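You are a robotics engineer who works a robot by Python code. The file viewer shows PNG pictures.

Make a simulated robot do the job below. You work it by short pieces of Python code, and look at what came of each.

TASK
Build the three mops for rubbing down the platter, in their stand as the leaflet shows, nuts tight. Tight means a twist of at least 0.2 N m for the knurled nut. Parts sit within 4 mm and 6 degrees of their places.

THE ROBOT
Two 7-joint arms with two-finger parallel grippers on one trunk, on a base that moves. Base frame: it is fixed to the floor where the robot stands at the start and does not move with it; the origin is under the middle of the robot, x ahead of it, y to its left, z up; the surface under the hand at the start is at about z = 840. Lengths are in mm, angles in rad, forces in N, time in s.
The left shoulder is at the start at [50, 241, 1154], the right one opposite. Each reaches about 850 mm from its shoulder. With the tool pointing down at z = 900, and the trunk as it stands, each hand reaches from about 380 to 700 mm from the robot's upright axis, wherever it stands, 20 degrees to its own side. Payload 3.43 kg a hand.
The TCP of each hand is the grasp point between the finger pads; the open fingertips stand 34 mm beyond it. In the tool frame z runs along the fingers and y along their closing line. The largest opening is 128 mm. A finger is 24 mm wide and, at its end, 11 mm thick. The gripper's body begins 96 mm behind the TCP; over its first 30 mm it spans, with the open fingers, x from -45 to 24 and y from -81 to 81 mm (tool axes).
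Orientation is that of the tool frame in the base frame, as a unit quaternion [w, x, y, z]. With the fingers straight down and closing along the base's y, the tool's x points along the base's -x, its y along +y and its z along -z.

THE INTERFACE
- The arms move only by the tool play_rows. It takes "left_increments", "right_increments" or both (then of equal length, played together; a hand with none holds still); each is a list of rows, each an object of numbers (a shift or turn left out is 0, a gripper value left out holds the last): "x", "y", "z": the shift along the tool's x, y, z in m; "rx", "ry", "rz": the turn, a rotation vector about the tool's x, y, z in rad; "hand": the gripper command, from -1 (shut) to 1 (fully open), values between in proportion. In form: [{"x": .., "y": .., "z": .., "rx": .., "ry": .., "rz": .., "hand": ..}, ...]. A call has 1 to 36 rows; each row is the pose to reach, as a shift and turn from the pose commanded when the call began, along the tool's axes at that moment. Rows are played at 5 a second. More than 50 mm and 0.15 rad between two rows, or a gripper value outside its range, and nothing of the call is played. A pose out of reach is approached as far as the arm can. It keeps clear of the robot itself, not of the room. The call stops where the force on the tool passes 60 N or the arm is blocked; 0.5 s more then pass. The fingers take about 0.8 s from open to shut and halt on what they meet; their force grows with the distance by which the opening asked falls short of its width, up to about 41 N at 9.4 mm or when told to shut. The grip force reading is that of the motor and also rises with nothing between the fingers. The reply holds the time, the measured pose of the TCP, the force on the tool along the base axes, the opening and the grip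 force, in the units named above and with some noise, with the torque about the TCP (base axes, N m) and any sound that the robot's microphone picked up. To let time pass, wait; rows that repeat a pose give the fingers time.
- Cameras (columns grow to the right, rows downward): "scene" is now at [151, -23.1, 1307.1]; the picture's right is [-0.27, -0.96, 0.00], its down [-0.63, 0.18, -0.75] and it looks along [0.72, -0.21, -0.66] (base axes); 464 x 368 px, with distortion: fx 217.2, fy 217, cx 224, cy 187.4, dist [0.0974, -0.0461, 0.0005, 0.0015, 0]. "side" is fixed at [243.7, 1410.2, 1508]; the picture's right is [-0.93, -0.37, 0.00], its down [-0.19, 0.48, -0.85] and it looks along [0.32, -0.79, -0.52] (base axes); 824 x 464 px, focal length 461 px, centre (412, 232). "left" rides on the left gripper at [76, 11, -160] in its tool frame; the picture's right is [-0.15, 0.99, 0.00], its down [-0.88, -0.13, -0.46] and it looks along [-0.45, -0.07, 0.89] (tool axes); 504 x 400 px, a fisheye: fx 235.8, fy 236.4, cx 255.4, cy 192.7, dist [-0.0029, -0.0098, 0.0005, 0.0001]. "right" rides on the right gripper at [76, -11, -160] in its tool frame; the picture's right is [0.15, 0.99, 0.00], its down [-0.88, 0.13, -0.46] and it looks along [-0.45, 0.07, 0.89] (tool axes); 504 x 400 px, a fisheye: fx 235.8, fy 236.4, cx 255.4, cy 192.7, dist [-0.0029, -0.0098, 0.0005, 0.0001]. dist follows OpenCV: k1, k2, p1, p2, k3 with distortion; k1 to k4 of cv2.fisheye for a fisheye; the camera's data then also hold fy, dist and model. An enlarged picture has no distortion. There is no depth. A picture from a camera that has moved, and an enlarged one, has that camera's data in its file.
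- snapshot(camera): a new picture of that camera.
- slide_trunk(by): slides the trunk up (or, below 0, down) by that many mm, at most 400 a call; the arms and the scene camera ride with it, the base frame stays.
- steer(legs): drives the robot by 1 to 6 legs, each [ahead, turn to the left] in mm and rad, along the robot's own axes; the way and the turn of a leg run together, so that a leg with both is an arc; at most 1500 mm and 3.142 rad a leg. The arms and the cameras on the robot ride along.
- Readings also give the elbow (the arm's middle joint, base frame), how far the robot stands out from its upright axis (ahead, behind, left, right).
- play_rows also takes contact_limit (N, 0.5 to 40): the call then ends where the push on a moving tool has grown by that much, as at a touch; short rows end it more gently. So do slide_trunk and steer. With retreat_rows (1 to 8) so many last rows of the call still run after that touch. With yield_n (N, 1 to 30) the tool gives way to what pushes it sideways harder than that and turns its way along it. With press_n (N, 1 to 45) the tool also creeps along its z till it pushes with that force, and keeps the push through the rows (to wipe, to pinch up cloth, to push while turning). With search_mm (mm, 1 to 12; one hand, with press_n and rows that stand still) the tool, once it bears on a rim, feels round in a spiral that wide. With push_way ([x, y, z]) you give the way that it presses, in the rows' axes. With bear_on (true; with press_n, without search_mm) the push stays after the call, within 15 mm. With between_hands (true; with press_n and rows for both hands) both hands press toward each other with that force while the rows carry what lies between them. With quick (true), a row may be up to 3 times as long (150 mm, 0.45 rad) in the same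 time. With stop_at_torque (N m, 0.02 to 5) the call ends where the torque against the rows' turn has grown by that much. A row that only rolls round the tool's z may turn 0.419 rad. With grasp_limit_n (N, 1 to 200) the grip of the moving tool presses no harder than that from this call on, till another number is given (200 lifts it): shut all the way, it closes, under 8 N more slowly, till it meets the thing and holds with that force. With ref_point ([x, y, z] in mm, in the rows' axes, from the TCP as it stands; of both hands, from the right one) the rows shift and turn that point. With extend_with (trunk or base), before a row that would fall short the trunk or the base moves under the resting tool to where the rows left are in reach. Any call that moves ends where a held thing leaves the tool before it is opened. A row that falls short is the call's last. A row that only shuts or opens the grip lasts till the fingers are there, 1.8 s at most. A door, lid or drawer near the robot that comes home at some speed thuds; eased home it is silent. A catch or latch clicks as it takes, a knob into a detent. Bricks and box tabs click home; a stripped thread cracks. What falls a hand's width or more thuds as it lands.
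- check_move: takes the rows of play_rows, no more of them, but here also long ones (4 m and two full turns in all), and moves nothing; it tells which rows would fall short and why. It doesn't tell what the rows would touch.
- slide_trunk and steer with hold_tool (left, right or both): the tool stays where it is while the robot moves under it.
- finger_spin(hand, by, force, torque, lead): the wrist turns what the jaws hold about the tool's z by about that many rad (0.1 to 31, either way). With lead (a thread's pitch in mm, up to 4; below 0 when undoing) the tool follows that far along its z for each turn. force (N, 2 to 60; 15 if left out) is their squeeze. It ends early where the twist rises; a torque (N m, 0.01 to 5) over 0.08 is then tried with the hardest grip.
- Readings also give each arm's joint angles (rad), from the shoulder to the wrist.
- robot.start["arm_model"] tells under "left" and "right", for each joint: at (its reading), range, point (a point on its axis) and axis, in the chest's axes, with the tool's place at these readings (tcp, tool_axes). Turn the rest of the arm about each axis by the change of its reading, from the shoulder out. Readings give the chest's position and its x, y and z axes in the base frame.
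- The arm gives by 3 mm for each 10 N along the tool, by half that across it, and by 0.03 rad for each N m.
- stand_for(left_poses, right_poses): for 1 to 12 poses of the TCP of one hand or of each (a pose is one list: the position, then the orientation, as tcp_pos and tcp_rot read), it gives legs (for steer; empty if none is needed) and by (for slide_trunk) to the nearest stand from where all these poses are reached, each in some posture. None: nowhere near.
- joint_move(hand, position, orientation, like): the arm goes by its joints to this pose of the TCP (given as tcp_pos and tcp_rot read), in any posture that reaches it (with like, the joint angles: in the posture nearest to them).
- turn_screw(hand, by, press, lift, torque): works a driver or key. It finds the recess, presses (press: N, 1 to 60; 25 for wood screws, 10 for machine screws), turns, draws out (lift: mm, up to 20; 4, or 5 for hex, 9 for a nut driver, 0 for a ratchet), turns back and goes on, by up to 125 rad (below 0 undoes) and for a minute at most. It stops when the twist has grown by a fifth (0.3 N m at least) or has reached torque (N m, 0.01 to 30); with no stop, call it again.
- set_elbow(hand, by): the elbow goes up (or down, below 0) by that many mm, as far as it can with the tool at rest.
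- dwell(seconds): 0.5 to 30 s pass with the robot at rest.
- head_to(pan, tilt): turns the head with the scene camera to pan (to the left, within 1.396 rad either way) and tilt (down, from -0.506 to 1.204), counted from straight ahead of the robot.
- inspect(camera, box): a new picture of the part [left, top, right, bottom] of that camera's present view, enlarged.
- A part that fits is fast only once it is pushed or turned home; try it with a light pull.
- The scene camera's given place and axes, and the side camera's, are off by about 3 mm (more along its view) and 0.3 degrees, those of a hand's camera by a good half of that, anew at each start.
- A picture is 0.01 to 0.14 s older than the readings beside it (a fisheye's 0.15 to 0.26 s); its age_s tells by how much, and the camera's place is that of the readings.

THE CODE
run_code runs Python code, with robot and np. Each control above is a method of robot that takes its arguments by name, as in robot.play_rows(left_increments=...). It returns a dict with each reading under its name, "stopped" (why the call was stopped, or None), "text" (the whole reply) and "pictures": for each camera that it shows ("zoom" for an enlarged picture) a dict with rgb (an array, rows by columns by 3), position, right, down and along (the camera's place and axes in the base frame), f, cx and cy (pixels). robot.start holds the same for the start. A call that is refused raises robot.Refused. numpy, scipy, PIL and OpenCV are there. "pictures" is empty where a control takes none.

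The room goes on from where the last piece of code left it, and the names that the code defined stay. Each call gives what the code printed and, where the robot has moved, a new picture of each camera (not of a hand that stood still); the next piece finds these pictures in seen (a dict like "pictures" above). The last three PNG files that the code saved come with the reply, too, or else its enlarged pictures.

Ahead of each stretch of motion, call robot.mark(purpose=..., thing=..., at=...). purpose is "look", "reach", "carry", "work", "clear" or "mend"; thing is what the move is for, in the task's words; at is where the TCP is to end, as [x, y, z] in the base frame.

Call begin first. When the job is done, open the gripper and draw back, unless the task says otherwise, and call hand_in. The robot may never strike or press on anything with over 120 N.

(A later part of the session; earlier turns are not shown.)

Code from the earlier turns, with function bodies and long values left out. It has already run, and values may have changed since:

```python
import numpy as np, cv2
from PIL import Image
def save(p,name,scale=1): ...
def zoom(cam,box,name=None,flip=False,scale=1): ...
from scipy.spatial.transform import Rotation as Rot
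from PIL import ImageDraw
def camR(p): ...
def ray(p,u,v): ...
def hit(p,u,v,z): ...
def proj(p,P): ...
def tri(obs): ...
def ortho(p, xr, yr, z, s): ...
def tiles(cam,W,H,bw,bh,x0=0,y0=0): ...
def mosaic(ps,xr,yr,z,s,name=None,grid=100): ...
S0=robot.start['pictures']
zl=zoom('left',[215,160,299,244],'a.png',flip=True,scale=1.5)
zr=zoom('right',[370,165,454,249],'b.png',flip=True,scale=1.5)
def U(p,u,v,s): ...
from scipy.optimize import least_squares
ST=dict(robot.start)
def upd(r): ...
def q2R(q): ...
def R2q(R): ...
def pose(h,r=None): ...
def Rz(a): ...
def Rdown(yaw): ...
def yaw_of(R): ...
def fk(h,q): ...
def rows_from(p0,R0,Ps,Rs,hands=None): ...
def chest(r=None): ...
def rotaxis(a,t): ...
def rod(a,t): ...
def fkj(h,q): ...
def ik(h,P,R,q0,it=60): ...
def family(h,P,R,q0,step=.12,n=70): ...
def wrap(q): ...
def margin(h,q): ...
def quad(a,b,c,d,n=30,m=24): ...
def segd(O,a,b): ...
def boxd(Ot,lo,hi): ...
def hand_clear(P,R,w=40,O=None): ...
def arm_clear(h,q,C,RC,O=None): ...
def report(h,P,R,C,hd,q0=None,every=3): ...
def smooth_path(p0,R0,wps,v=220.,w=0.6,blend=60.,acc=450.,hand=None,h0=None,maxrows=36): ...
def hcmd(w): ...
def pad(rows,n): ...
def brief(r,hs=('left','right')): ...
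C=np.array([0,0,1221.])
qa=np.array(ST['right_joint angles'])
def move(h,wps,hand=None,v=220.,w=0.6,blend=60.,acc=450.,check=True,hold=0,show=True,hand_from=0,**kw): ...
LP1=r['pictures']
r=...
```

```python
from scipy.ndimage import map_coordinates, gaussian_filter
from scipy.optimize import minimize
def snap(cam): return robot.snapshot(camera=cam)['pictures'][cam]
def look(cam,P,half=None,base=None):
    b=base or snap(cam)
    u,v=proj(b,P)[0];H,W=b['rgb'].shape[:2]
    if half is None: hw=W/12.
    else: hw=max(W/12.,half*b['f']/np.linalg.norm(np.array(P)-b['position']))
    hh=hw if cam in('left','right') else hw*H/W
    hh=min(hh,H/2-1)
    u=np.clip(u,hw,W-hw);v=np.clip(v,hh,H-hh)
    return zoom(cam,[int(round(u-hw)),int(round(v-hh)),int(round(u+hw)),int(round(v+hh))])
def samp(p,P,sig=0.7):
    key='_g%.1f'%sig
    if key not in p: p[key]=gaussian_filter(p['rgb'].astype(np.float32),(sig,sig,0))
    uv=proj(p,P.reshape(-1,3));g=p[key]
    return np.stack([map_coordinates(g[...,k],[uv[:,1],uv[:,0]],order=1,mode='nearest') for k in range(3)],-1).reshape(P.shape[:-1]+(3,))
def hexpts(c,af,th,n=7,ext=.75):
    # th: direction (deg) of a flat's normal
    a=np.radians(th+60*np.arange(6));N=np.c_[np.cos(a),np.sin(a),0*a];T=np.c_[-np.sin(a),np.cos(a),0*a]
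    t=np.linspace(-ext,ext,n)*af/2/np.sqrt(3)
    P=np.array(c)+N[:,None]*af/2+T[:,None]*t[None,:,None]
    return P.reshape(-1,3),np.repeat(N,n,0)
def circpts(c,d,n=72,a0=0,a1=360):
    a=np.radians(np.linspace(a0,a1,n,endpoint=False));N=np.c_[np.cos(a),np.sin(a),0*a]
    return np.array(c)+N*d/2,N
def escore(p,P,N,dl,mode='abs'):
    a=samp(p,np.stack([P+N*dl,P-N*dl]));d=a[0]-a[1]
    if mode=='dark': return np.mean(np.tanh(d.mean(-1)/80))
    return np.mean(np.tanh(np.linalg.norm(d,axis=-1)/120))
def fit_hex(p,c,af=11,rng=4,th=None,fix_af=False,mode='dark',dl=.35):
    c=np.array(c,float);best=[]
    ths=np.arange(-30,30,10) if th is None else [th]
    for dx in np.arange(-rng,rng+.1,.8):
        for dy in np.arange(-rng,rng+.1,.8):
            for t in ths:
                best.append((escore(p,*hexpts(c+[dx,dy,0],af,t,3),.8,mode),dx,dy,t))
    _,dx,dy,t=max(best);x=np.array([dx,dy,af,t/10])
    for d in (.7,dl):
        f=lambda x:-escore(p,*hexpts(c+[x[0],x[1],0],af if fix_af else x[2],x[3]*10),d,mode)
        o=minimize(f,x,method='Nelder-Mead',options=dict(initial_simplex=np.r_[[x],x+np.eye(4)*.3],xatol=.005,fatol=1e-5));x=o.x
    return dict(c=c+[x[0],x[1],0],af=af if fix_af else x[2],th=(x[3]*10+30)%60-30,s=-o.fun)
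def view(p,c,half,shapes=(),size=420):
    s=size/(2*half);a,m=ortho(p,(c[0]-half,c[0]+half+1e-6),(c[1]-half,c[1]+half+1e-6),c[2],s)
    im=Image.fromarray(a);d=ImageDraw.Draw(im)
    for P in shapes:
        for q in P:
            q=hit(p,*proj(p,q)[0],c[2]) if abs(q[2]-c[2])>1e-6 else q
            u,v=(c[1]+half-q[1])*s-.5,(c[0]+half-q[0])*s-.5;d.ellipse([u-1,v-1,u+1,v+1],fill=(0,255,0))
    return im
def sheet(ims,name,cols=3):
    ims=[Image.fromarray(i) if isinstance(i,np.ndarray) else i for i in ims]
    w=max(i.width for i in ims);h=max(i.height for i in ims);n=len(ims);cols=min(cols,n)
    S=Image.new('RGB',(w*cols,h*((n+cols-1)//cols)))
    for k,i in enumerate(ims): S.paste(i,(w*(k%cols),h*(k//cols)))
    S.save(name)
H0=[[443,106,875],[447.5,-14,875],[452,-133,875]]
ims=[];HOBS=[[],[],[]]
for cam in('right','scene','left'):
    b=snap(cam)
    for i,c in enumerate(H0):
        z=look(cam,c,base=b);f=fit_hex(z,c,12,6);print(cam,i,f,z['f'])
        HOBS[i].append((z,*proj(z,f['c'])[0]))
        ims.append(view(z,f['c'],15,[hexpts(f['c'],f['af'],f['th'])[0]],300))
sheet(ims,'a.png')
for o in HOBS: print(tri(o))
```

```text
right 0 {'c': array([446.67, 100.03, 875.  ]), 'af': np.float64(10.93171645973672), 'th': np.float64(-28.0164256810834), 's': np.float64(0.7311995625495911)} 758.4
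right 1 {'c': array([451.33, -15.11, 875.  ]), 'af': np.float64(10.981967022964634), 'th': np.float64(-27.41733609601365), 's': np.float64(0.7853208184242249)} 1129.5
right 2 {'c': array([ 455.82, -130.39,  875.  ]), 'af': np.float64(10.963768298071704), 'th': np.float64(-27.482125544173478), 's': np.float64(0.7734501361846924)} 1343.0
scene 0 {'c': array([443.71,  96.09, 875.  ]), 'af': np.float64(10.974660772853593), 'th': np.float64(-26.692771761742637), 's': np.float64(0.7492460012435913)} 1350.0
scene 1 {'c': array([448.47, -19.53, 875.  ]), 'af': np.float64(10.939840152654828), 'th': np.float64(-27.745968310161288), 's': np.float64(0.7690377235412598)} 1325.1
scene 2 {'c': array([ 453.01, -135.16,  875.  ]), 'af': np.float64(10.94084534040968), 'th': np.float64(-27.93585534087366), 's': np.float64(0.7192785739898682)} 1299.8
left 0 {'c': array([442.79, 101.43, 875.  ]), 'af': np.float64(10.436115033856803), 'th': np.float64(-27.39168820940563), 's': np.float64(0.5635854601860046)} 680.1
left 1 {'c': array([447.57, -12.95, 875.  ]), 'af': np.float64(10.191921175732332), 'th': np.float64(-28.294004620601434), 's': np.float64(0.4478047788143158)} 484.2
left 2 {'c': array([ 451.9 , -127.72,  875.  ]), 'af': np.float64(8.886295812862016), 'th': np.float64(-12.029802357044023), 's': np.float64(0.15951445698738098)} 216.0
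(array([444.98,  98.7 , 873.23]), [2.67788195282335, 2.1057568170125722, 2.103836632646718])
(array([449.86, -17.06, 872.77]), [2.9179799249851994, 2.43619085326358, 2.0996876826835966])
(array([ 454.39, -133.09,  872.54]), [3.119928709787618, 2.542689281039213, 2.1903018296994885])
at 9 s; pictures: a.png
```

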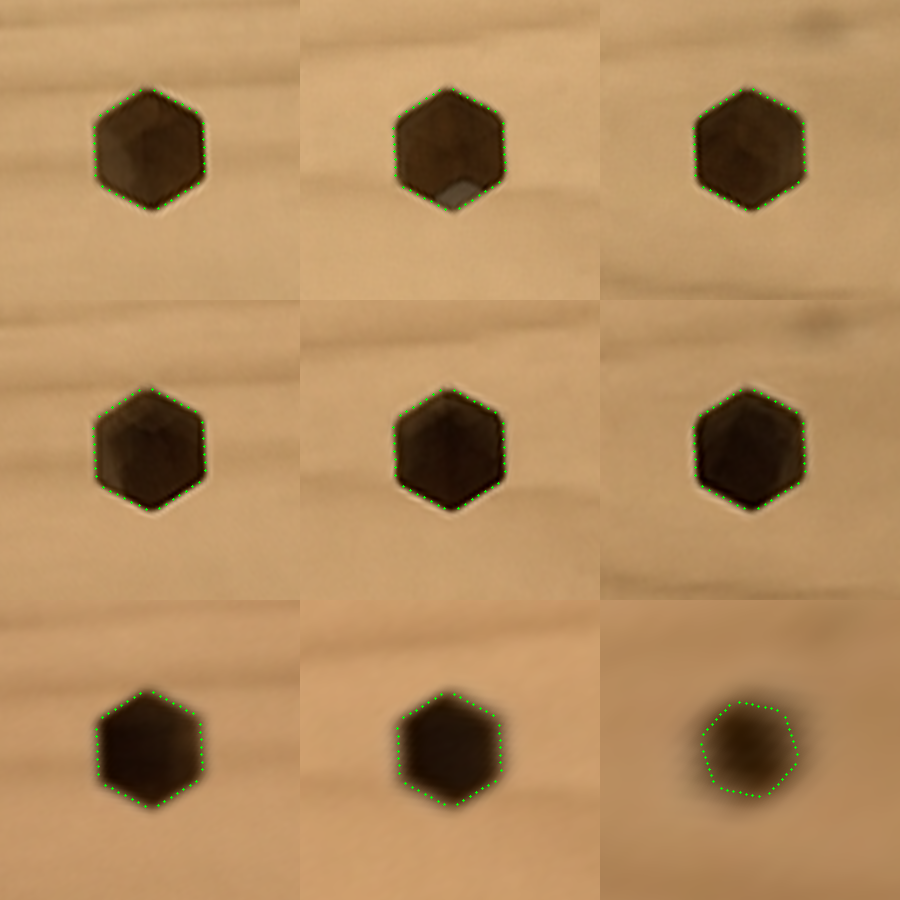

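```python
def predict(h,Ps,Rs,w=40,verbose=True,q0=None,C=None,RC=None):
    if C is None: C,RC=chest()
    q=np.array(ST[h+'_joint angles'] if q0 is None else q0);hc=[];ac=[];mg=[]
    for p,R in zip(Ps,Rs):
        q,e=ik(h,RC.T@(p-C),RC.T@R,q);hc.append(hand_clear(p,R,w));c,el=arm_clear(h,q,C,RC);ac.append(c);mg.append(margin(h,q).min())
    if verbose: print('pred: rows',len(Ps),'hand clr %.0f arm clr %.0f margin %.2f'%(min(hc),min(ac),min(mg)),q,el.round())
    return min(hc),min(ac),min(mg),q
def move(h,wps,hand=None,v=220.,w=0.6,blend=60.,acc=450.,check=True,hold=0,show=True,hand_from=0,dry=False,minclr=12,**kw):
    p0,R0=pose(h)
    Ps,Rs,_=smooth_path(p0,R0,wps,v,w,blend,acc)
    hands=None
    if hand is not None: hands=[(hcmd(hand) if i>=hand_from else None) for i in range(len(Ps))]
    rows=rows_from(p0,R0,Ps,Rs,hands)
    rows=pad(rows,len(rows)+hold)
    if check:
        hc,ac,mg,q=predict(h,Ps,Rs,hand if hand is not None else ST[h+'_gripper_width'],verbose=dry or show)
        t=robot.check_move(**{h+'_increments':rows})['text']
        if dry: print(t);return
        if 'every row is in reach' not in t: raise RuntimeError(t)
        if min(hc,ac)<minclr: raise RuntimeError('clearance %.0f %.0f'%(hc,ac))
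    r=upd(robot.play_rows(**{h+'_increments':rows},**kw))
    if show: brief(r,[h])
    return r
RV0=snap('right');RV0z=look('right',[590,-290,900],base=RV0)
YS=2.3
robot.mark(purpose='reach',thing='spindle',at=[590,-288,940])
r=move('right',[([520,-90,1080],Rdown(35)),([600,-170,1035],Rdown(YS)),([590,-288,1015],Rdown(YS))],hand=34,w=.7)
```

```text
pred: rows 20 hand clr 37 arm clr 99 margin 0.36 [ 1.81  0.59 -1.93  1.08 -1.29  1.46  0.4 ] [ 312. -399. 1277.]
t 13.7 stopped: None
  right [ 590.3 -287.2 1015.4] yaw 2.3 z-axis [-0.23 -0.  ] w 34.0 gf 0.1 F [-1.1, 0.0, -0.4] T [-0.03, 0.0, -0.02] 
     q [1.806, 0.592, -1.936, 1.084, -1.29, 1.466, 0.401] elb [311.1, -396.3, 1278.1]
  base [-4.2, -3.2, 0.001] chest [-0.0, -0.5, 1224.2] out [691.0, 280.0, 568.0, 467.0]
at 14 s; pictures: scene, right, side, 077_zoom.png
```

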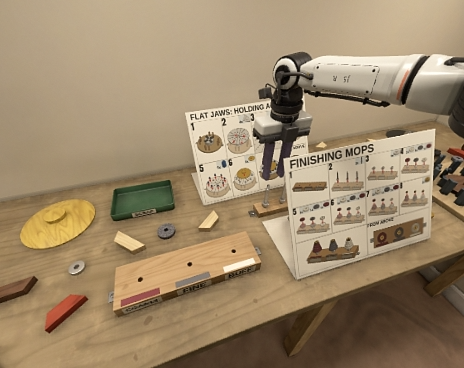

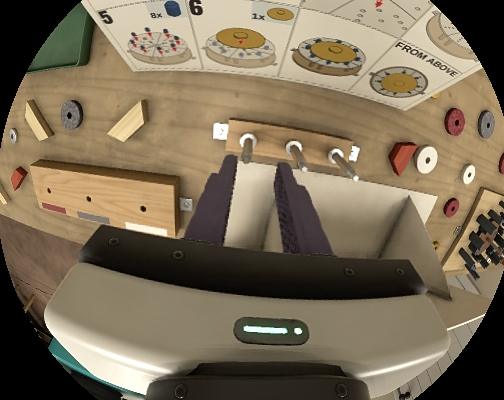

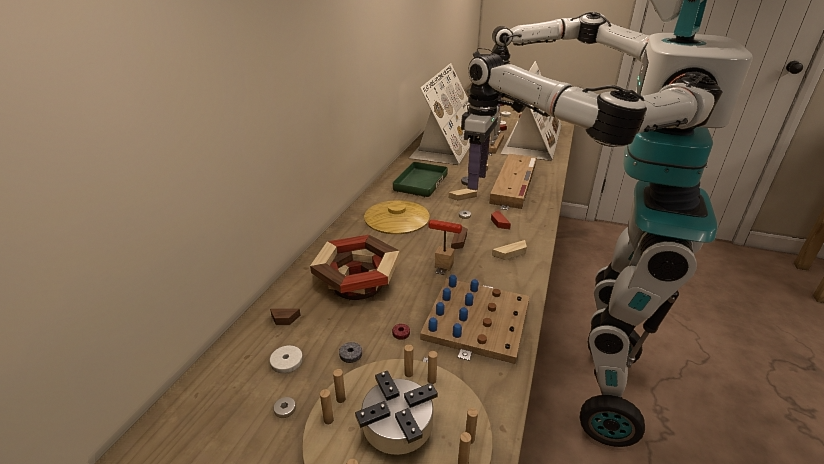

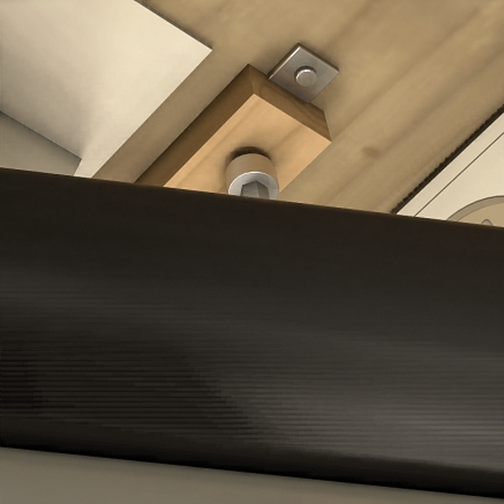

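```python
RV1=snap('right')
zs1=zoom('right',[213,108,297,192]);zs2=zoom('right',[275,115,365,205])
zb=zoom('right',[380,80,460,200]);zc=zoom('right',[420,150,480,260])
sheet([Image.fromarray(z['rgb']).resize((756,756),Image.LANCZOS) for z in (zs1,zs2)],'a.png')
sheet([Image.fromarray(z['rgb']).resize((756,756),Image.LANCZOS) for z in (zb,zc)],'b.png')
zsc=look('scene',[590,-290,910]);save(zsc,'c.png',2)
```

```text
at 14 s; pictures: a.png, b.png, c.png
```

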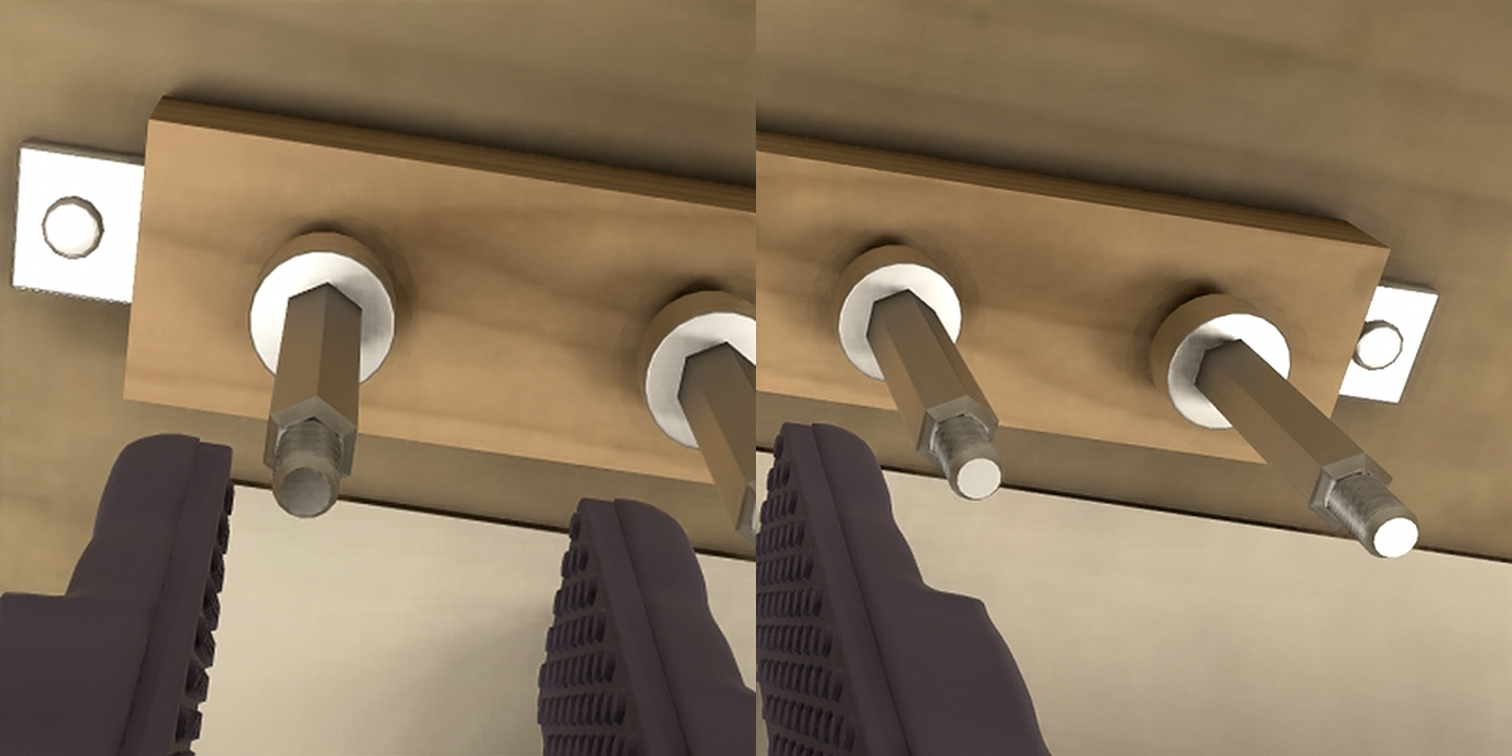

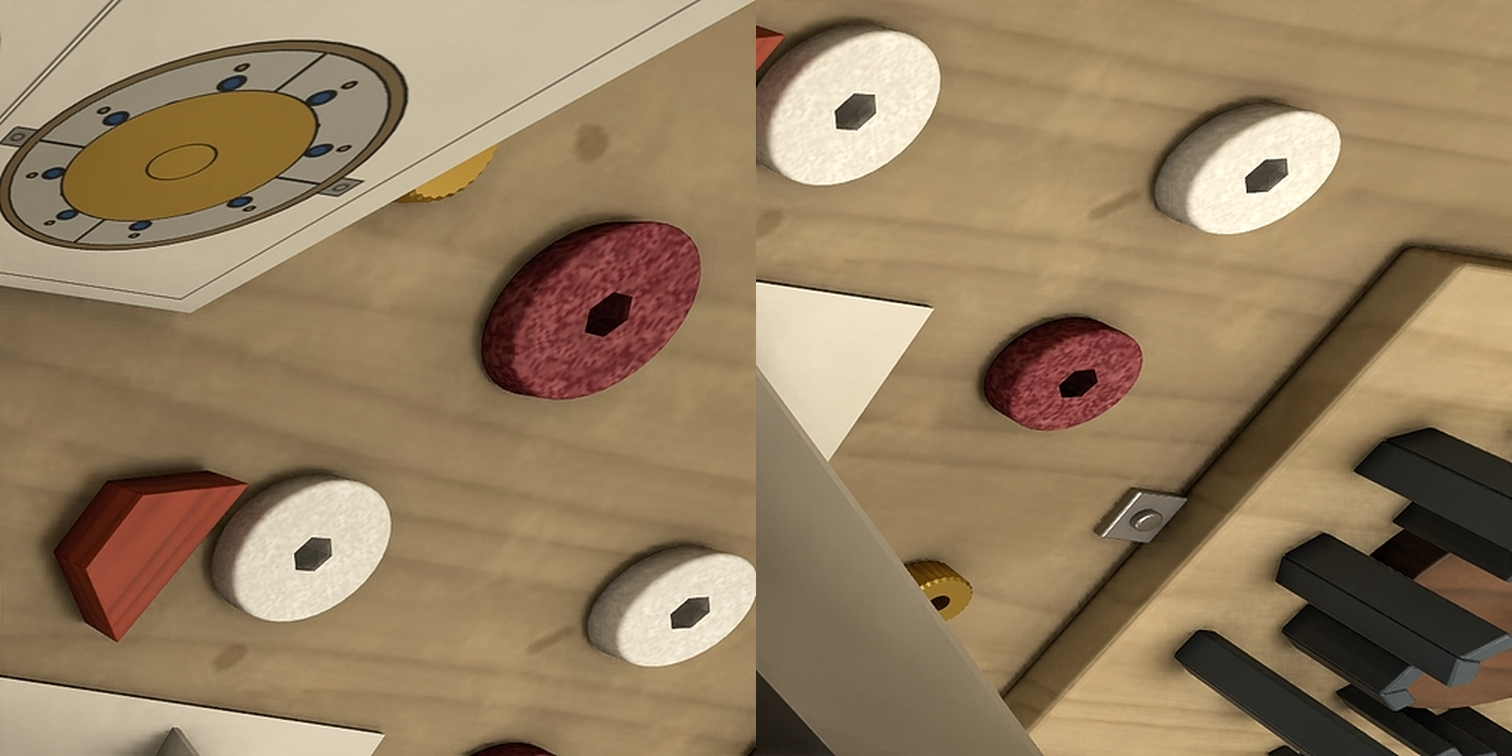

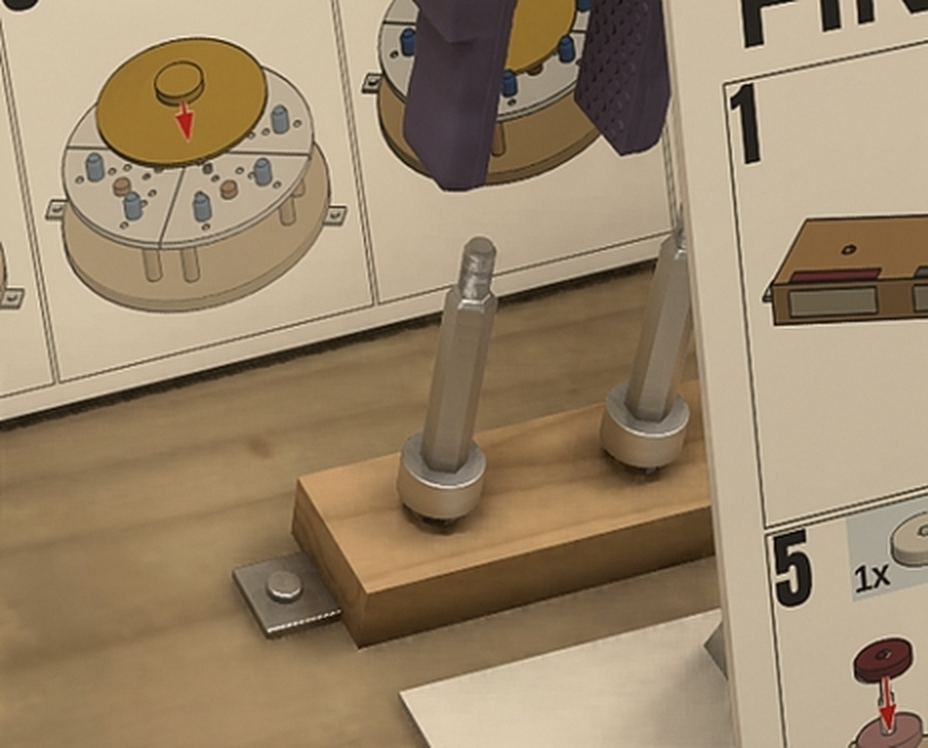

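```python
def fit_circ(p,c,d,rng=4,fix_d=False,dl=.35,a0=0,a1=360,mask=None,step=.8,mode='abs'):
    c=np.array(c,float);best=[]
    def pts(cc,dd,n):
        P,N=circpts(cc,dd,n,a0,a1)
        if mask is not None:
            m=mask(N);P,N=P[m],N[m]
        return P,N
    for dx in np.arange(-rng,rng+.1,step):
        for dy in np.arange(-rng,rng+.1,step):
            best.append((escore(p,*pts(c+[dx,dy,0],d,36),step,mode),dx,dy))
    _,dx,dy=max(best);x=np.array([dx,dy,d])
    for dd in (.7,dl):
        f=lambda x:-escore(p,*pts(c+[x[0],x[1],0],d if fix_d else x[2],120),dd,mode)
        o=minimize(f,x,method='Nelder-Mead',options=dict(initial_simplex=np.r_[[x],x+np.eye(3)*.3],xatol=.005,fatol=1e-5));x=o.x
    return dict(c=c+[x[0],x[1],0],d=d if fix_d else x[2],s=-o.fun)
col=tri([U(zs1,322,320,1.5),U(RV0z,252,188,1),U(zsc,443,460,2)]);print('collar',col)
print('collar R-R',tri([U(zs1,322,320,1.5),U(RV0z,252,188,1)]),'R-scene',tri([U(zs1,322,320,1.5),U(zsc,443,460,2)]))
print('tip R-scene',tri([U(zs1,305,492,1.5),U(zsc,481,246,2)]))
print('rack corner top',tri([U(zs1,150,120,1.5),U(RV0z,331,140,1)]),tri([U(zs1,124,399,1.5),U(RV0z,252,92,1)]))
print('rack corner bottom',tri([U(zs1,163,96,1.5),U(RV0z,324,117,1)]))
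ims=[]
for z,(u,v),(ut,vt) in[(zs1,(322,320),(305,492)),(zs2,(899-756,322),(979-756,478)),(zs2,(1229-756,370),(1396-756,537))]:
    f=fit_circ(z,hit(*U(z,u,v,1.5),880),22,2);print(f)
    g=fit_hex(z,f['c'],11,1,th=-27.7,mode='abs');print(g)
    ims.append(view(z,f['c'],18,[circpts(f['c'],f['d'])[0],hexpts(g['c'],g['af'],g['th'])[0]]))
    print('tip',[hit(*U(z,ut,vt,1.5),zz) for zz in(950,955)])
f0=fit_circ(RV0z,hit(*U(RV0z,252,188,1),880),22,2);print(f0)
sheet(ims,'a.png')
```

```text
collar (array([ 588.32, -281.48,  883.07]), [0.4899563485850261, 2.8715790824723597, 3.1853348790550533])
collar R-R (array([ 588.86, -279.92,  883.16]), [1.292258378005747, 1.2922583780059032]) R-scene (array([ 587.5 , -282.62,  883.57]), [1.759893790622322, 1.759893790622437])
tip R-scene (array([ 587.32, -282.49,  957.21]), [1.846472141912224, 1.8464721419122059])
rack corner top (array([ 609.32, -249.49,  865.46]), [1.9679352393945757, 1.9679352393946685]) (array([ 565.87, -251.47,  865.01]), [1.5809487357237548, 1.5809487357235847])
rack corner bottom (array([ 609.94, -250.01,  848.54]), [1.6415374709803945, 1.641537470980305])
{'c': array([ 586.85, -281.19,  880.  ]), 'd': np.float64(21.1485006618417), 's': np.float64(0.7261356711387634)}
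{'c': array([ 586.51, -281.27,  880.  ]), 'af': np.float64(11.451884544627063), 'th': np.float64(-26.044308506043222), 's': np.float64(0.5685834288597107)}
tip [array([ 585.55, -281.03,  950.  ]), array([ 587.34, -280.88,  955.  ])]
{'c': array([ 589.1 , -341.01,  880.  ]), 'd': np.float64(21.234099480899467), 's': np.float64(0.685104489326477)}
{'c': array([ 588.63, -341.32,  880.  ]), 'af': np.float64(11.745669260276403), 'th': np.float64(-28.525659911536962), 's': np.float64(0.5191752314567566)}
tip [array([ 587.89, -341.88,  950.  ]), array([ 589.63, -340.37,  955.  ])]
{'c': array([ 591.33, -400.89,  880.  ]), 'd': np.float64(21.20947516401639), 's': np.float64(0.6882733702659607)}
{'c': array([ 591.11, -401.3 ,  880.  ]), 'af': np.float64(11.531235382883288), 'th': np.float64(-26.834800218233056), 's': np.float64(0.4750789999961853)}
tip [array([ 590.22, -402.85,  950.  ]), array([ 591.91, -399.97,  955.  ])]
{'c': array([ 592.9 , -281.21,  880.  ]), 'd': np.float64(21.725276854737853), 's': np.float64(0.26859956979751587)}
at 14 s; pictures: a.png
```

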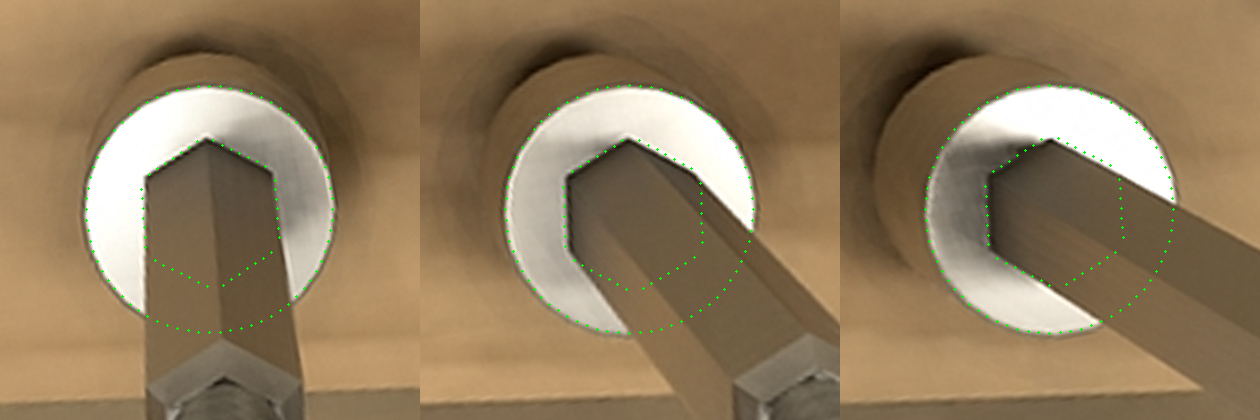

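```python
def totool(p,h,r=None):
    P,R=pose(h,r);q=dict(p)
    q['position']=R.T@(np.array(p['position'])-P)
    for k in('right','down','along'): q[k]=R.T@np.array(p[k])
    return q
t=totool(zs1,'right');print({k:t[k] for k in('position','right','down','along')})
zf=zoom('right',[215,135,299,219]);save(zf,'a.png',2.4)
for u,v in[(232,445),(582,500),(198,437),(615,499)]: print(hit(*U(t,u,v,1.5),34))
P,R=pose('right')
print('spindle in tool',R.T@(np.array([586.85,-281.19,880])-P))
```

```text
{'position': array([  75.52,   -9.98, -158.8 ]), 'right': array([ 0.15,  0.99, -0.  ]), 'down': array([-0.88,  0.13, -0.46]), 'along': array([-0.45,  0.07,  0.89])}
[ 10.77 -14.72  34.  ]
[10.18 21.01 34.  ]
[ 11.1  -18.16  34.  ]
[10.77 24.3  34.  ]
spindle in tool [ -2.67  -6.13 135.41]
at 14 s; pictures: a.png
```

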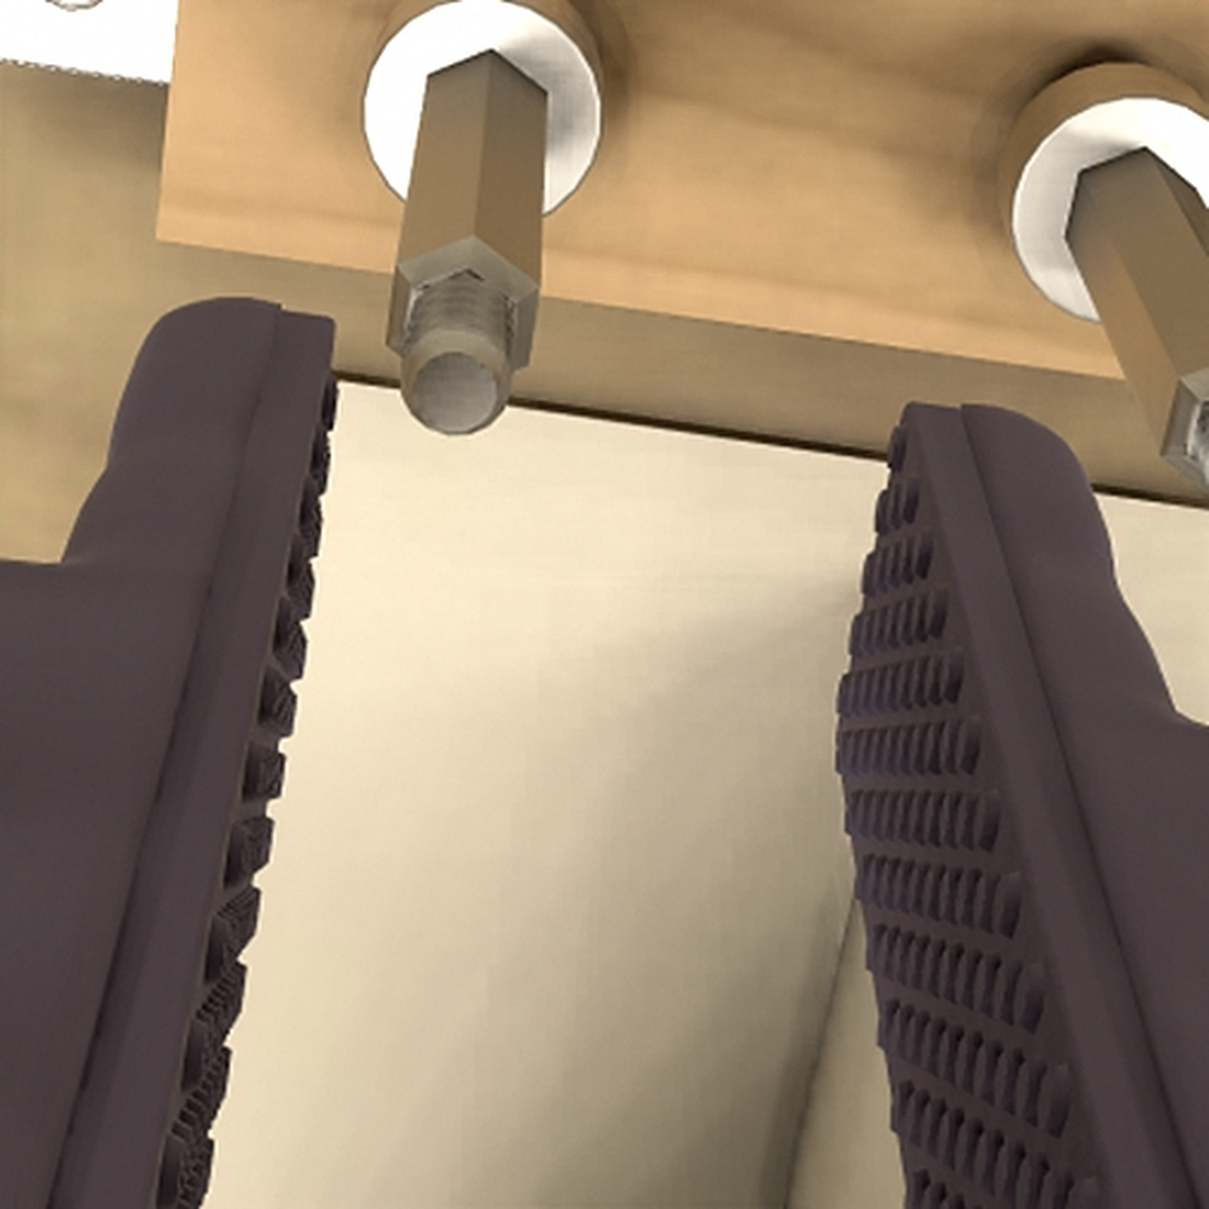

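```python
def mount(p,h,r):
    P,R=pose(h,r);return R.T@(np.array(p['position'])-P),R.T@camR(p)
np.set_printoptions(precision=4)
for p,h,rr in[(S0['right'],'right',robot.start),(RV1,'right',ST),(S0['left'],'left',robot.start),(snap('left'),'left',ST)]:
    m=mount(p,h,rr);print(h,m[0],Rot.from_matrix(m[1]).as_rotvec())
print(S0['left']['position'],LP1['left']['position'],snap('left')['position'],snap('left')['position'],camR(LP1['left']),camR(snap('left')))
for h in('left','right'):
    C,RC=chest();p,R=fkj(h,ST[h+'_joint angles'])[:2];print(h,RC@p+C,pose(h)[0])
np.set_printoptions(precision=2)
```

```text
right [  76.4935  -11.9527 -158.5473] [-0.392  -0.3363  1.3935]
right [  75.5249   -9.9755 -158.8024] [-0.3934 -0.3336  1.3954]
left [  74.9183   11.6    -159.0505] [-0.3527 -0.4077  1.6815]
left [  76.3      10.7679 -158.0443] [-0.3524 -0.4051  1.6807]
Traceback (most recent call last):
  File "code21", line 7, in <module>
    print(S0['left']['position'],LP1['left']['position'],snap('left')['position'],snap('left')['position'],camR(LP1['left']),camR(snap('left')))
                                 ~~~^^^^^^^^
KeyError: 'left'
at 14 s; pictures: none, as the robot has not moved
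```

```python
np.set_printoptions(precision=2)
def orth(M): u,_,vt=np.linalg.svd(M);return u@vt
MT={'right':[np.array([76,-11,-160.]),Rot.from_rotvec([-0.3927,-0.335,1.3945]).as_matrix()],
    'left':[np.array([76,11,-160.]),Rot.from_rotvec([-0.3525,-0.4064,1.6811]).as_matrix()]}
print(MT['right'][1].T.round(4),MT['left'][1].T.round(4))
MLOG={'left':[],'right':[]}
def cpose_from(p,h):
    R=orth(camR(p))@MT[h][1].T;return np.array(p['position'])-R@MT[h][0],R
def cpose(h): return cpose_from(snap(h),h)
def totool(p,h):
    P,R=cpose_from(p,h);q={k:v for k,v in p.items()}
    q['position']=R.T@(np.array(p['position'])-P)
    for k in('right','down','along'): q[k]=R.T@np.array(p[k])
    return q
t=totool(zs1,'right')
print([hit(*U(t,u,v,1.5),34) for u,v in[(232,445),(582,500),(198,437),(615,499)]])
P,R=cpose('right');print(P,yaw_of(R),R[:,2]*57.3)
print('spindle in tool',R.T@(np.array([586.85,-281.19,880])-P))
for i,c in enumerate([[446.7,100,875],[451.3,-15.1,875],[455.8,-130.4,875]]):
    z=look('right',c,base=RV1);f=fit_hex(z,c,11,7,th=-27.7);print(i,f,z['f']);HOBS[i].append((z,*proj(z,f['c'])[0]))
```

```text
[[ 0.15  0.99 -0.  ]
 [-0.88  0.13 -0.46]
 [-0.45  0.07  0.89]] [[-0.15  0.99 -0.  ]
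 [-0.88 -0.13 -0.46]
 [-0.45 -0.07  0.89]]
[array([ 10.7 , -16.02,  34.  ]), array([10.14, 19.93, 34.  ]), array([ 11.02, -19.5 ,  34.  ]), array([10.74, 23.23, 34.  ])]
[ 589.97 -288.44 1014.17] 2.2617111189909123 [ -0.19  -0.09 -57.3 ]
spindle in tool [ -2.38  -7.55 134.17]
0 {'c': array([443.56,  95.73, 875.  ]), 'af': np.float64(10.699833318036665), 'th': np.float64(-28.099025168749833), 's': np.float64(0.562346339225769)} 473.2
1 {'c': array([447.67, -17.93, 875.  ]), 'af': np.float64(10.816423947559311), 'th': np.float64(-27.763170326561468), 's': np.float64(0.7250630259513855)} 727.2
2 {'c': array([ 451.71, -132.09,  875.  ]), 'af': np.float64(10.82713939064763), 'th': np.float64(-27.769112341520596), 's': np.float64(0.7932261228561401)} 1038.5
at 14 s; pictures: 091_zoom.png, 092_zoom.png, 093_zoom.png
```

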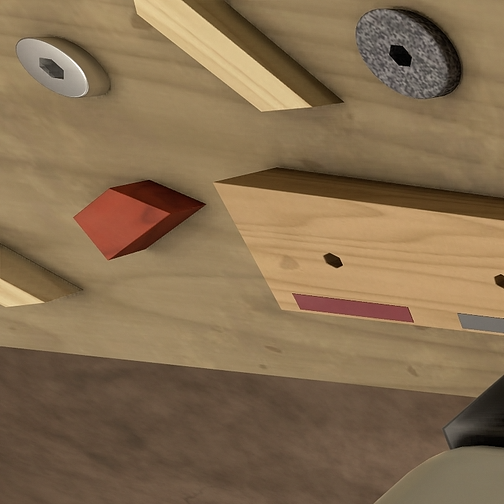

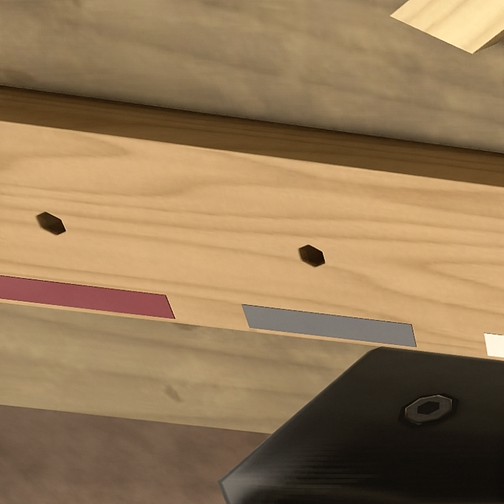

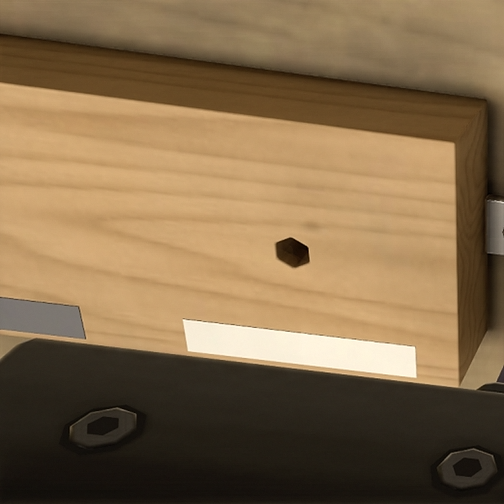

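```python
CAMS=['right','left','scene','side']
CE={c:np.zeros(6) for c in CAMS}   # camera-frame shift (mm), turn (mrad)
def slim(p): return {k:v for k,v in p.items() if k!='rgb' and not k.startswith('_')}
def corr(p,cam,e=None):
    e=CE[cam] if e is None else e
    raw=p.get('raw') or slim(p)
    Rc=camR(raw);q=dict(p);q['raw']=raw
    q['position']=np.array(raw['position'])+Rc@e[:3]
    Rn=Rc@Rot.from_rotvec(e[3:]/1000).as_matrix()
    q['right'],q['down'],q['along']=Rn.T
    return q
OB=[]  # (cam,picture,u,v,landmark,sigma_mm)
def addob(cam,p,u,v,l,s=.3): OB.append((cam,p.get('raw') or slim(p),float(u),float(v),l,s))
for i in range(3):
    for cam,o in zip(['right','scene','left','right'],HOBS[i]):
        if cam=='left' and i==2: continue
        addob(cam,*o,'h%d'%i,.15 if cam!='left' else .4)
addob('right',*U(zr,755-226,755-367,1.5),'h0',.6);addob('right',*U(zr,755-502,755-394,1.5),'h1',.6)
for i,c in[(1,[447.5,-14,875]),(2,[452,-131,875])]:
    f=fit_hex(zl,c,11,5,th=-27.7);print(f);addob('left',zl,*proj(zl,f['c'])[0],'h%d'%i,.15)
for i,c in[(0,[445,100,875]),(1,[447.5,-14,875])]:
    f=fit_hex(zr,c,11,6,th=-27.7);print(f);addob('right',zr,*proj(zr,f['c'])[0],'h%d'%i,.2)
del OB[11:13]
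addob('right',zs1,*proj(zs1,[586.85,-281.19,880])[0],'c0',.15);addob('right',*U(RV0z,252,188,1),'c0',.8);addob('scene',*U(zsc,443,460,2),'c0',.6)
addob('right',*U(zs1,305,492,1.5),'t0',.2);addob('scene',*U(zsc,481,246,2),'t0',.4)
addob('right',*U(zs1,150,120,1.5),'r0',.3);addob('right',*U(RV0z,331,140,1),'r0',.5);addob('scene',*U(zsc,299,478,2),'r0',.5)
addob('right',*U(zs1,124,399,1.5),'r1',.3);addob('right',*U(RV0z,252,92,1),'r1',.5);addob('scene',*U(zsc,365,593,2),'r1',.5)
FING=[('right',slim(zs1),U(zs1,232,445,1.5)[1:],U(zs1,582,500,1.5)[1:]),('right',slim(zs1),U(zs1,198,437,1.5)[1:],U(zs1,615,499,1.5)[1:])]
def raw_tool(p,h):
    raw=p.get('raw') or p
    P,R=cpose_from(raw,h);q=dict(p);q['position']=R.T@(np.array(p['position'])-P)
    for k in('right','down','along'): q[k]=R.T@np.array(p[k])
    return q
def BA(extra=None,verbose=True):
    names=sorted({o[4] for o in OB});L0=[]
    for n in names:
        ob=[(corr(o[1],o[0]),o[2],o[3]) for o in OB if o[4]==n];L0.append(tri(ob)[0])
    def res(x):
        E={c:x[6*i:6*i+6] for i,c in enumerate(CAMS)};L=dict(zip(names,x[24:].reshape(-1,3)));r=[]
        for cam,p,u,v,l,s in OB:
            q=corr(p,cam,E[cam]);d=np.linalg.norm(L[l]-q['position'])
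            r+=list((proj(q,L[l])[0]-[u,v])/p['f']*d/s)
        for cam,p,a,b in FING:
            t=raw_tool(corr(p,cam,E[cam]),cam);r.append((hit(t,*a,34)[1]+hit(t,*b,34)[1])/2/.15)
        for c in CAMS:
            k=1 if c in('left','right') else 2
            r+=list(E[c][:3]/(1.3*k))+list(E[c][3:]/(2.*k))
        if 'h0' in L: r+=[(L['h0'][2]-L['h1'][2])/.1,(L['h2'][2]-L['h1'][2])/.1]+list((L['h0']+L['h2']-2*L['h1'])/.1)
        if extra: r+=extra(L,E)
        return np.array(r)
    o=least_squares(res,np.r_[np.concatenate([CE[c] for c in CAMS]),np.ravel(L0)],loss='soft_l1')
    for i,c in enumerate(CAMS): CE[c]=o.x[6*i:6*i+6].copy()
    LM=dict(zip(names,o.x[24:].reshape(-1,3)))
    if verbose:
        print('rms',np.sqrt(np.mean(o.fun**2)));print(CE);print(LM)
        print([(OB[i][0],OB[i][4],round(float(np.hypot(*o.fun[2*i:2*i+2])*OB[i][5]),2)) for i in range(len(OB))])
    return LM
LM=BA()
print(np.linalg.norm(LM['h0']-LM['h2'])/2)
```

```text
{'c': array([448.37, -13.92, 875.  ]), 'af': np.float64(10.62173239722249), 'th': np.float64(-26.540522938664335), 's': np.float64(0.6560519337654114)}
{'c': array([ 453.12, -128.39,  875.  ]), 'af': np.float64(10.600063638714435), 'th': np.float64(-28.148543753028896), 's': np.float64(0.6381239891052246)}
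{'c': array([443.44, 102.37, 875.  ]), 'af': np.float64(10.808990107881673), 'th': np.float64(-27.76336224086772), 's': np.float64(0.6005678176879883)}
{'c': array([447.83, -12.98, 875.  ]), 'af': np.float64(10.840191578738112), 'th': np.float64(-27.74726963191643), 's': np.float64(0.6378085017204285)}
rms 1.4475113308985674
{'right': array([-1.11, -1.52,  0.62, -3.14, -2.87, -0.25]), 'left': array([-2.19,  1.51, -0.46,  0.28, -1.73, -2.14]), 'scene': array([-3.15,  1.34,  5.15,  0.16, -1.19, -1.92]), 'side': array([-0., -0.,  0.,  0.,  0.,  0.])}
{'c0': array([ 587.79, -279.16,  883.36]), 'h0': array([444.08,  97.28, 875.88]), 'h1': array([448.7 , -17.01, 876.32]), 'h2': array([ 453.3 , -131.3 ,  876.75]), 'r0': array([ 608.13, -249.26,  865.32]), 'r1': array([ 564.99, -250.85,  865.1 ]), 't0': array([ 588.08, -279.07,  956.09])}
[('right', 'h0', 0.37), ('scene', 'h0', 0.06), ('left', 'h0', 0.4), ('right', 'h0', 0.2), ('right', 'h1', 0.18), ('scene', 'h1', 0.1), ('left', 'h1', 0.04), ('right', 'h1', 0.16), ('right', 'h2', 0.23), ('scene', 'h2', 0.02), ('right', 'h2', 0.49), ('left', 'h1', 0.06), ('left', 'h2', 0.11), ('right', 'h0', 0.99), ('right', 'h1', 1.49), ('right', 'c0', 0.04), ('right', 'c0', 1.27), ('scene', 'c0', 0.23), ('right', 't0', 0.08), ('scene', 't0', 0.49), ('right', 'r0', 0.05), ('right', 'r0', 0.28), ('scene', 'r0', 0.21), ('right', 'r1', 0.04), ('right', 'r1', 0.99), ('scene', 'r1', 0.63)]
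114.38352526415791
at 14 s; pictures: none, as the robot has not moved
```

```python
def move(h,wps,hand=None,v=220.,w=0.6,blend=60.,acc=450.,check=True,hold=0,show=True,hand_from=0,dry=False,minclr=12,start=None,**kw):
    p0,R0=start or cpose(h)
    Ps,Rs,_=smooth_path(p0,R0,wps,v,w,blend,acc)
    hands=None
    if hand is not None: hands=[(hcmd(hand) if i>=hand_from else None) for i in range(len(Ps))]
    rows=rows_from(p0,R0,Ps,Rs,hands)
    rows=pad(rows,len(rows)+hold)
    if check:
        hc,ac,mg,q=predict(h,Ps,Rs,hand if hand is not None else ST[h+'_gripper_width'],verbose=dry or show)
        t=robot.check_move(**{h+'_increments':rows})['text']
        if dry: print(t);return
        if 'every row is in reach' not in t: raise RuntimeError(t)
        if min(hc,ac)<minclr: raise RuntimeError('clearance %.0f %.0f'%(hc,ac))
    r=upd(robot.play_rows(**{h+'_increments':rows},**kw))
    P,R=cpose(h);MLOG[h].append((pose(h),(P,R)))
    if show:
        brief(r,[h]);print('  cpose',P,'yaw %.2f'%yaw_of(R),'tilt',(R[:2,2]*57.3),'err',P-np.array(wps[-1][0]))
    return r
r=move('right',[([588,-279.2,990],Rdown(YS)),([588,-279.2,938],Rdown(YS))],v=110,blend=15,acc=300)
z=zoom('right',[215,130,299,214]);save(z,'a.png',2)
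```

```text
pred: rows 6 hand clr 31 arm clr 33 margin 0.56 [ 1.68  0.57 -1.97  1.1  -1.33  1.32  0.43] [ 320. -395. 1245.]
t 15.3 stopped: None
  right [ 587.9 -280.8  938.6] yaw 2.3 z-axis [-0.23 -0.12] w 34.0 gf 0.0 F [-0.2, 0.4, 0.0] T [-0.01, 0.02, 0.03] 
     q [1.674, 0.576, -1.953, 1.093, -1.339, 1.33, 0.433] elb [320.1, -390.7, 1243.6]
  base [-4.2, -3.2, 0.001] chest [-0.0, -0.5, 1224.2] out [689.0, 280.0, 568.0, 464.0]
  cpose [ 587.31 -278.66  938.93] yaw 2.28 tilt [-0.1   0.02] err [-0.69  0.54  0.93]
at 15 s; pictures: scene, right, side, a.png
```

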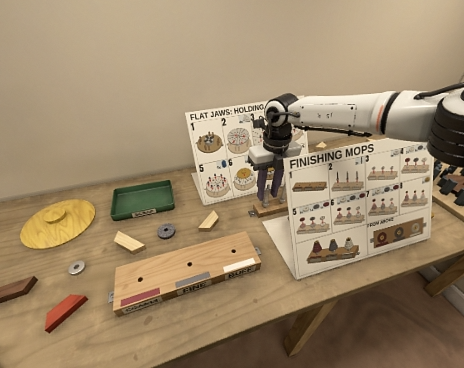

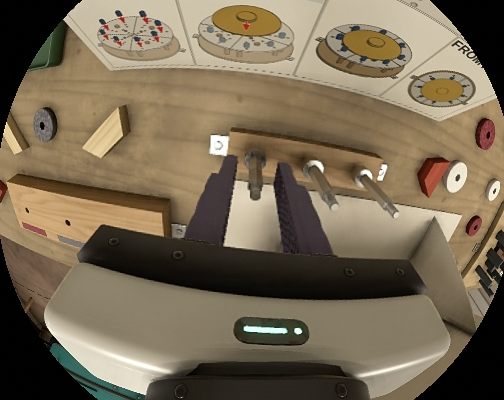

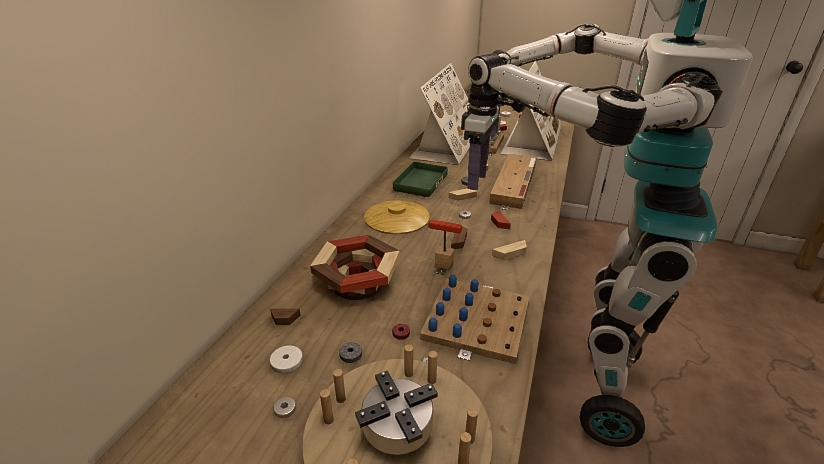

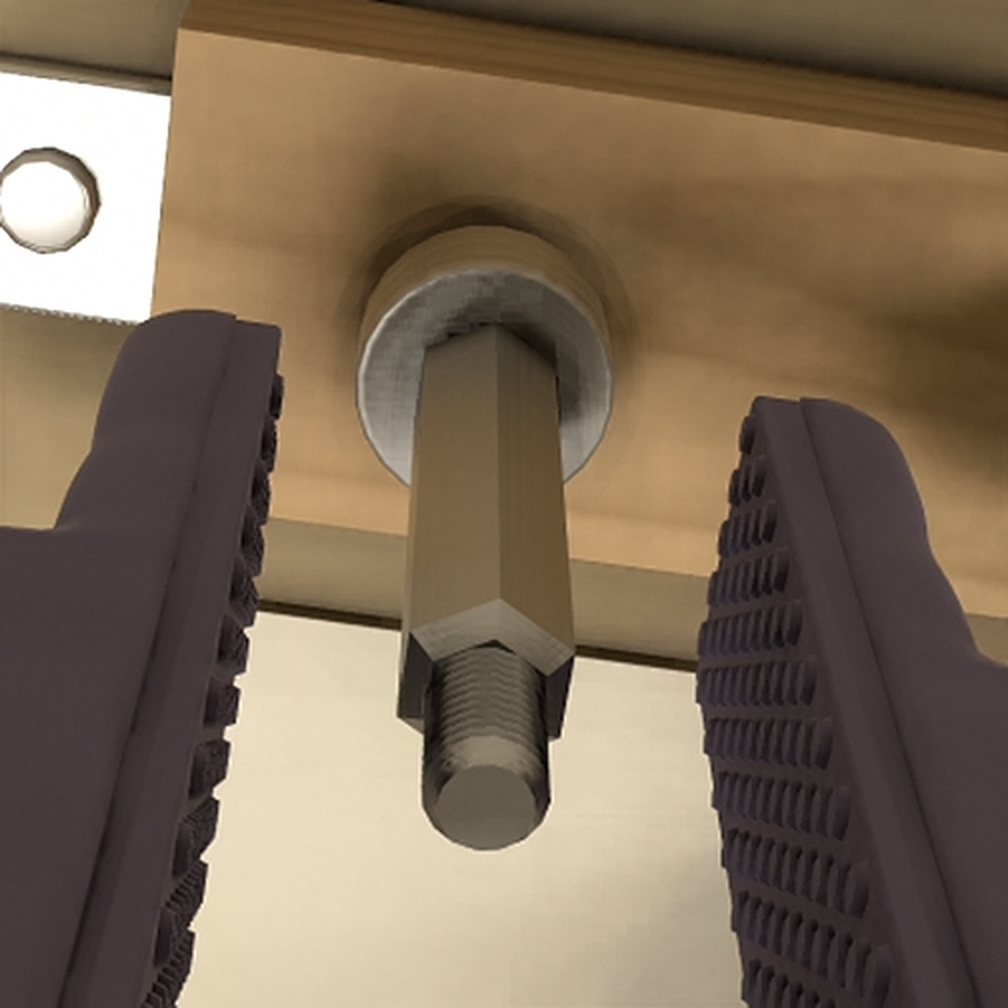

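```python
zs3=z
t=totool(zs3,'right')
print('tip',hit(*U(t,486,806,2),-16.5),'collar',fit_circ(zs3,hit(*U(zs3,484,385,2),881),21.2,1.5))
f=fit_circ(zs3,hit(*U(zs3,484,385,2),881),21.2,1.5)
print('collar tool',hit(t,*proj(zs3,f['c'])[0],58))
for cc in (lambda p:p, lambda p:corr(p,'right')):
    print(tri([U(cc(zs3),486,806,2),U(cc(zs1),305,492,1.5)]),tri([(cc(zs3),*proj(zs3,f['c'])[0]),(cc(zs1),*proj(zs1,[586.85,-281.19,880])[0])]))
tz=totool(zs3,'right')
print('hex corners',[hit(*U(tz,u,v,2),3) for u,v in[(413,634),(575,655),(398,716),(561,737),(499,599)]])
print('thread dia',np.linalg.norm(hit(*U(tz,422,790,2),-15)-hit(*U(tz,551,795,2),-15)))
```

```text
tip [ -0.2    0.78 -16.5 ] collar {'c': array([ 586.8 , -279.76,  881.  ]), 'd': np.float64(21.71332361276991), 's': np.float64(0.32417938113212585)}
collar tool [-0.46  1.1  58.  ]
(array([ 586.58, -280.27,  953.72]), [0.7054670432365827, 0.7054670432365733]) (array([ 585.52, -280.68,  876.28]), [0.6946710499303921, 0.6946710499302253])
(array([ 586.32, -278.59,  951.77]), [0.5830928136369209, 0.5830928136370128]) (array([ 584.9 , -278.85,  873.67]), [0.5635260785041831, 0.5635260785040451])
hex corners [array([ 1.41, -4.25,  3.  ]), array([1.47, 6.52, 3.  ]), array([-4.68, -4.42,  3.  ]), array([-4.64,  6.57,  3.  ]), array([4.72, 0.96, 3.  ])]
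thread dia 7.76326024157552
at 15 s; pictures: none, as the robot has not moved
```

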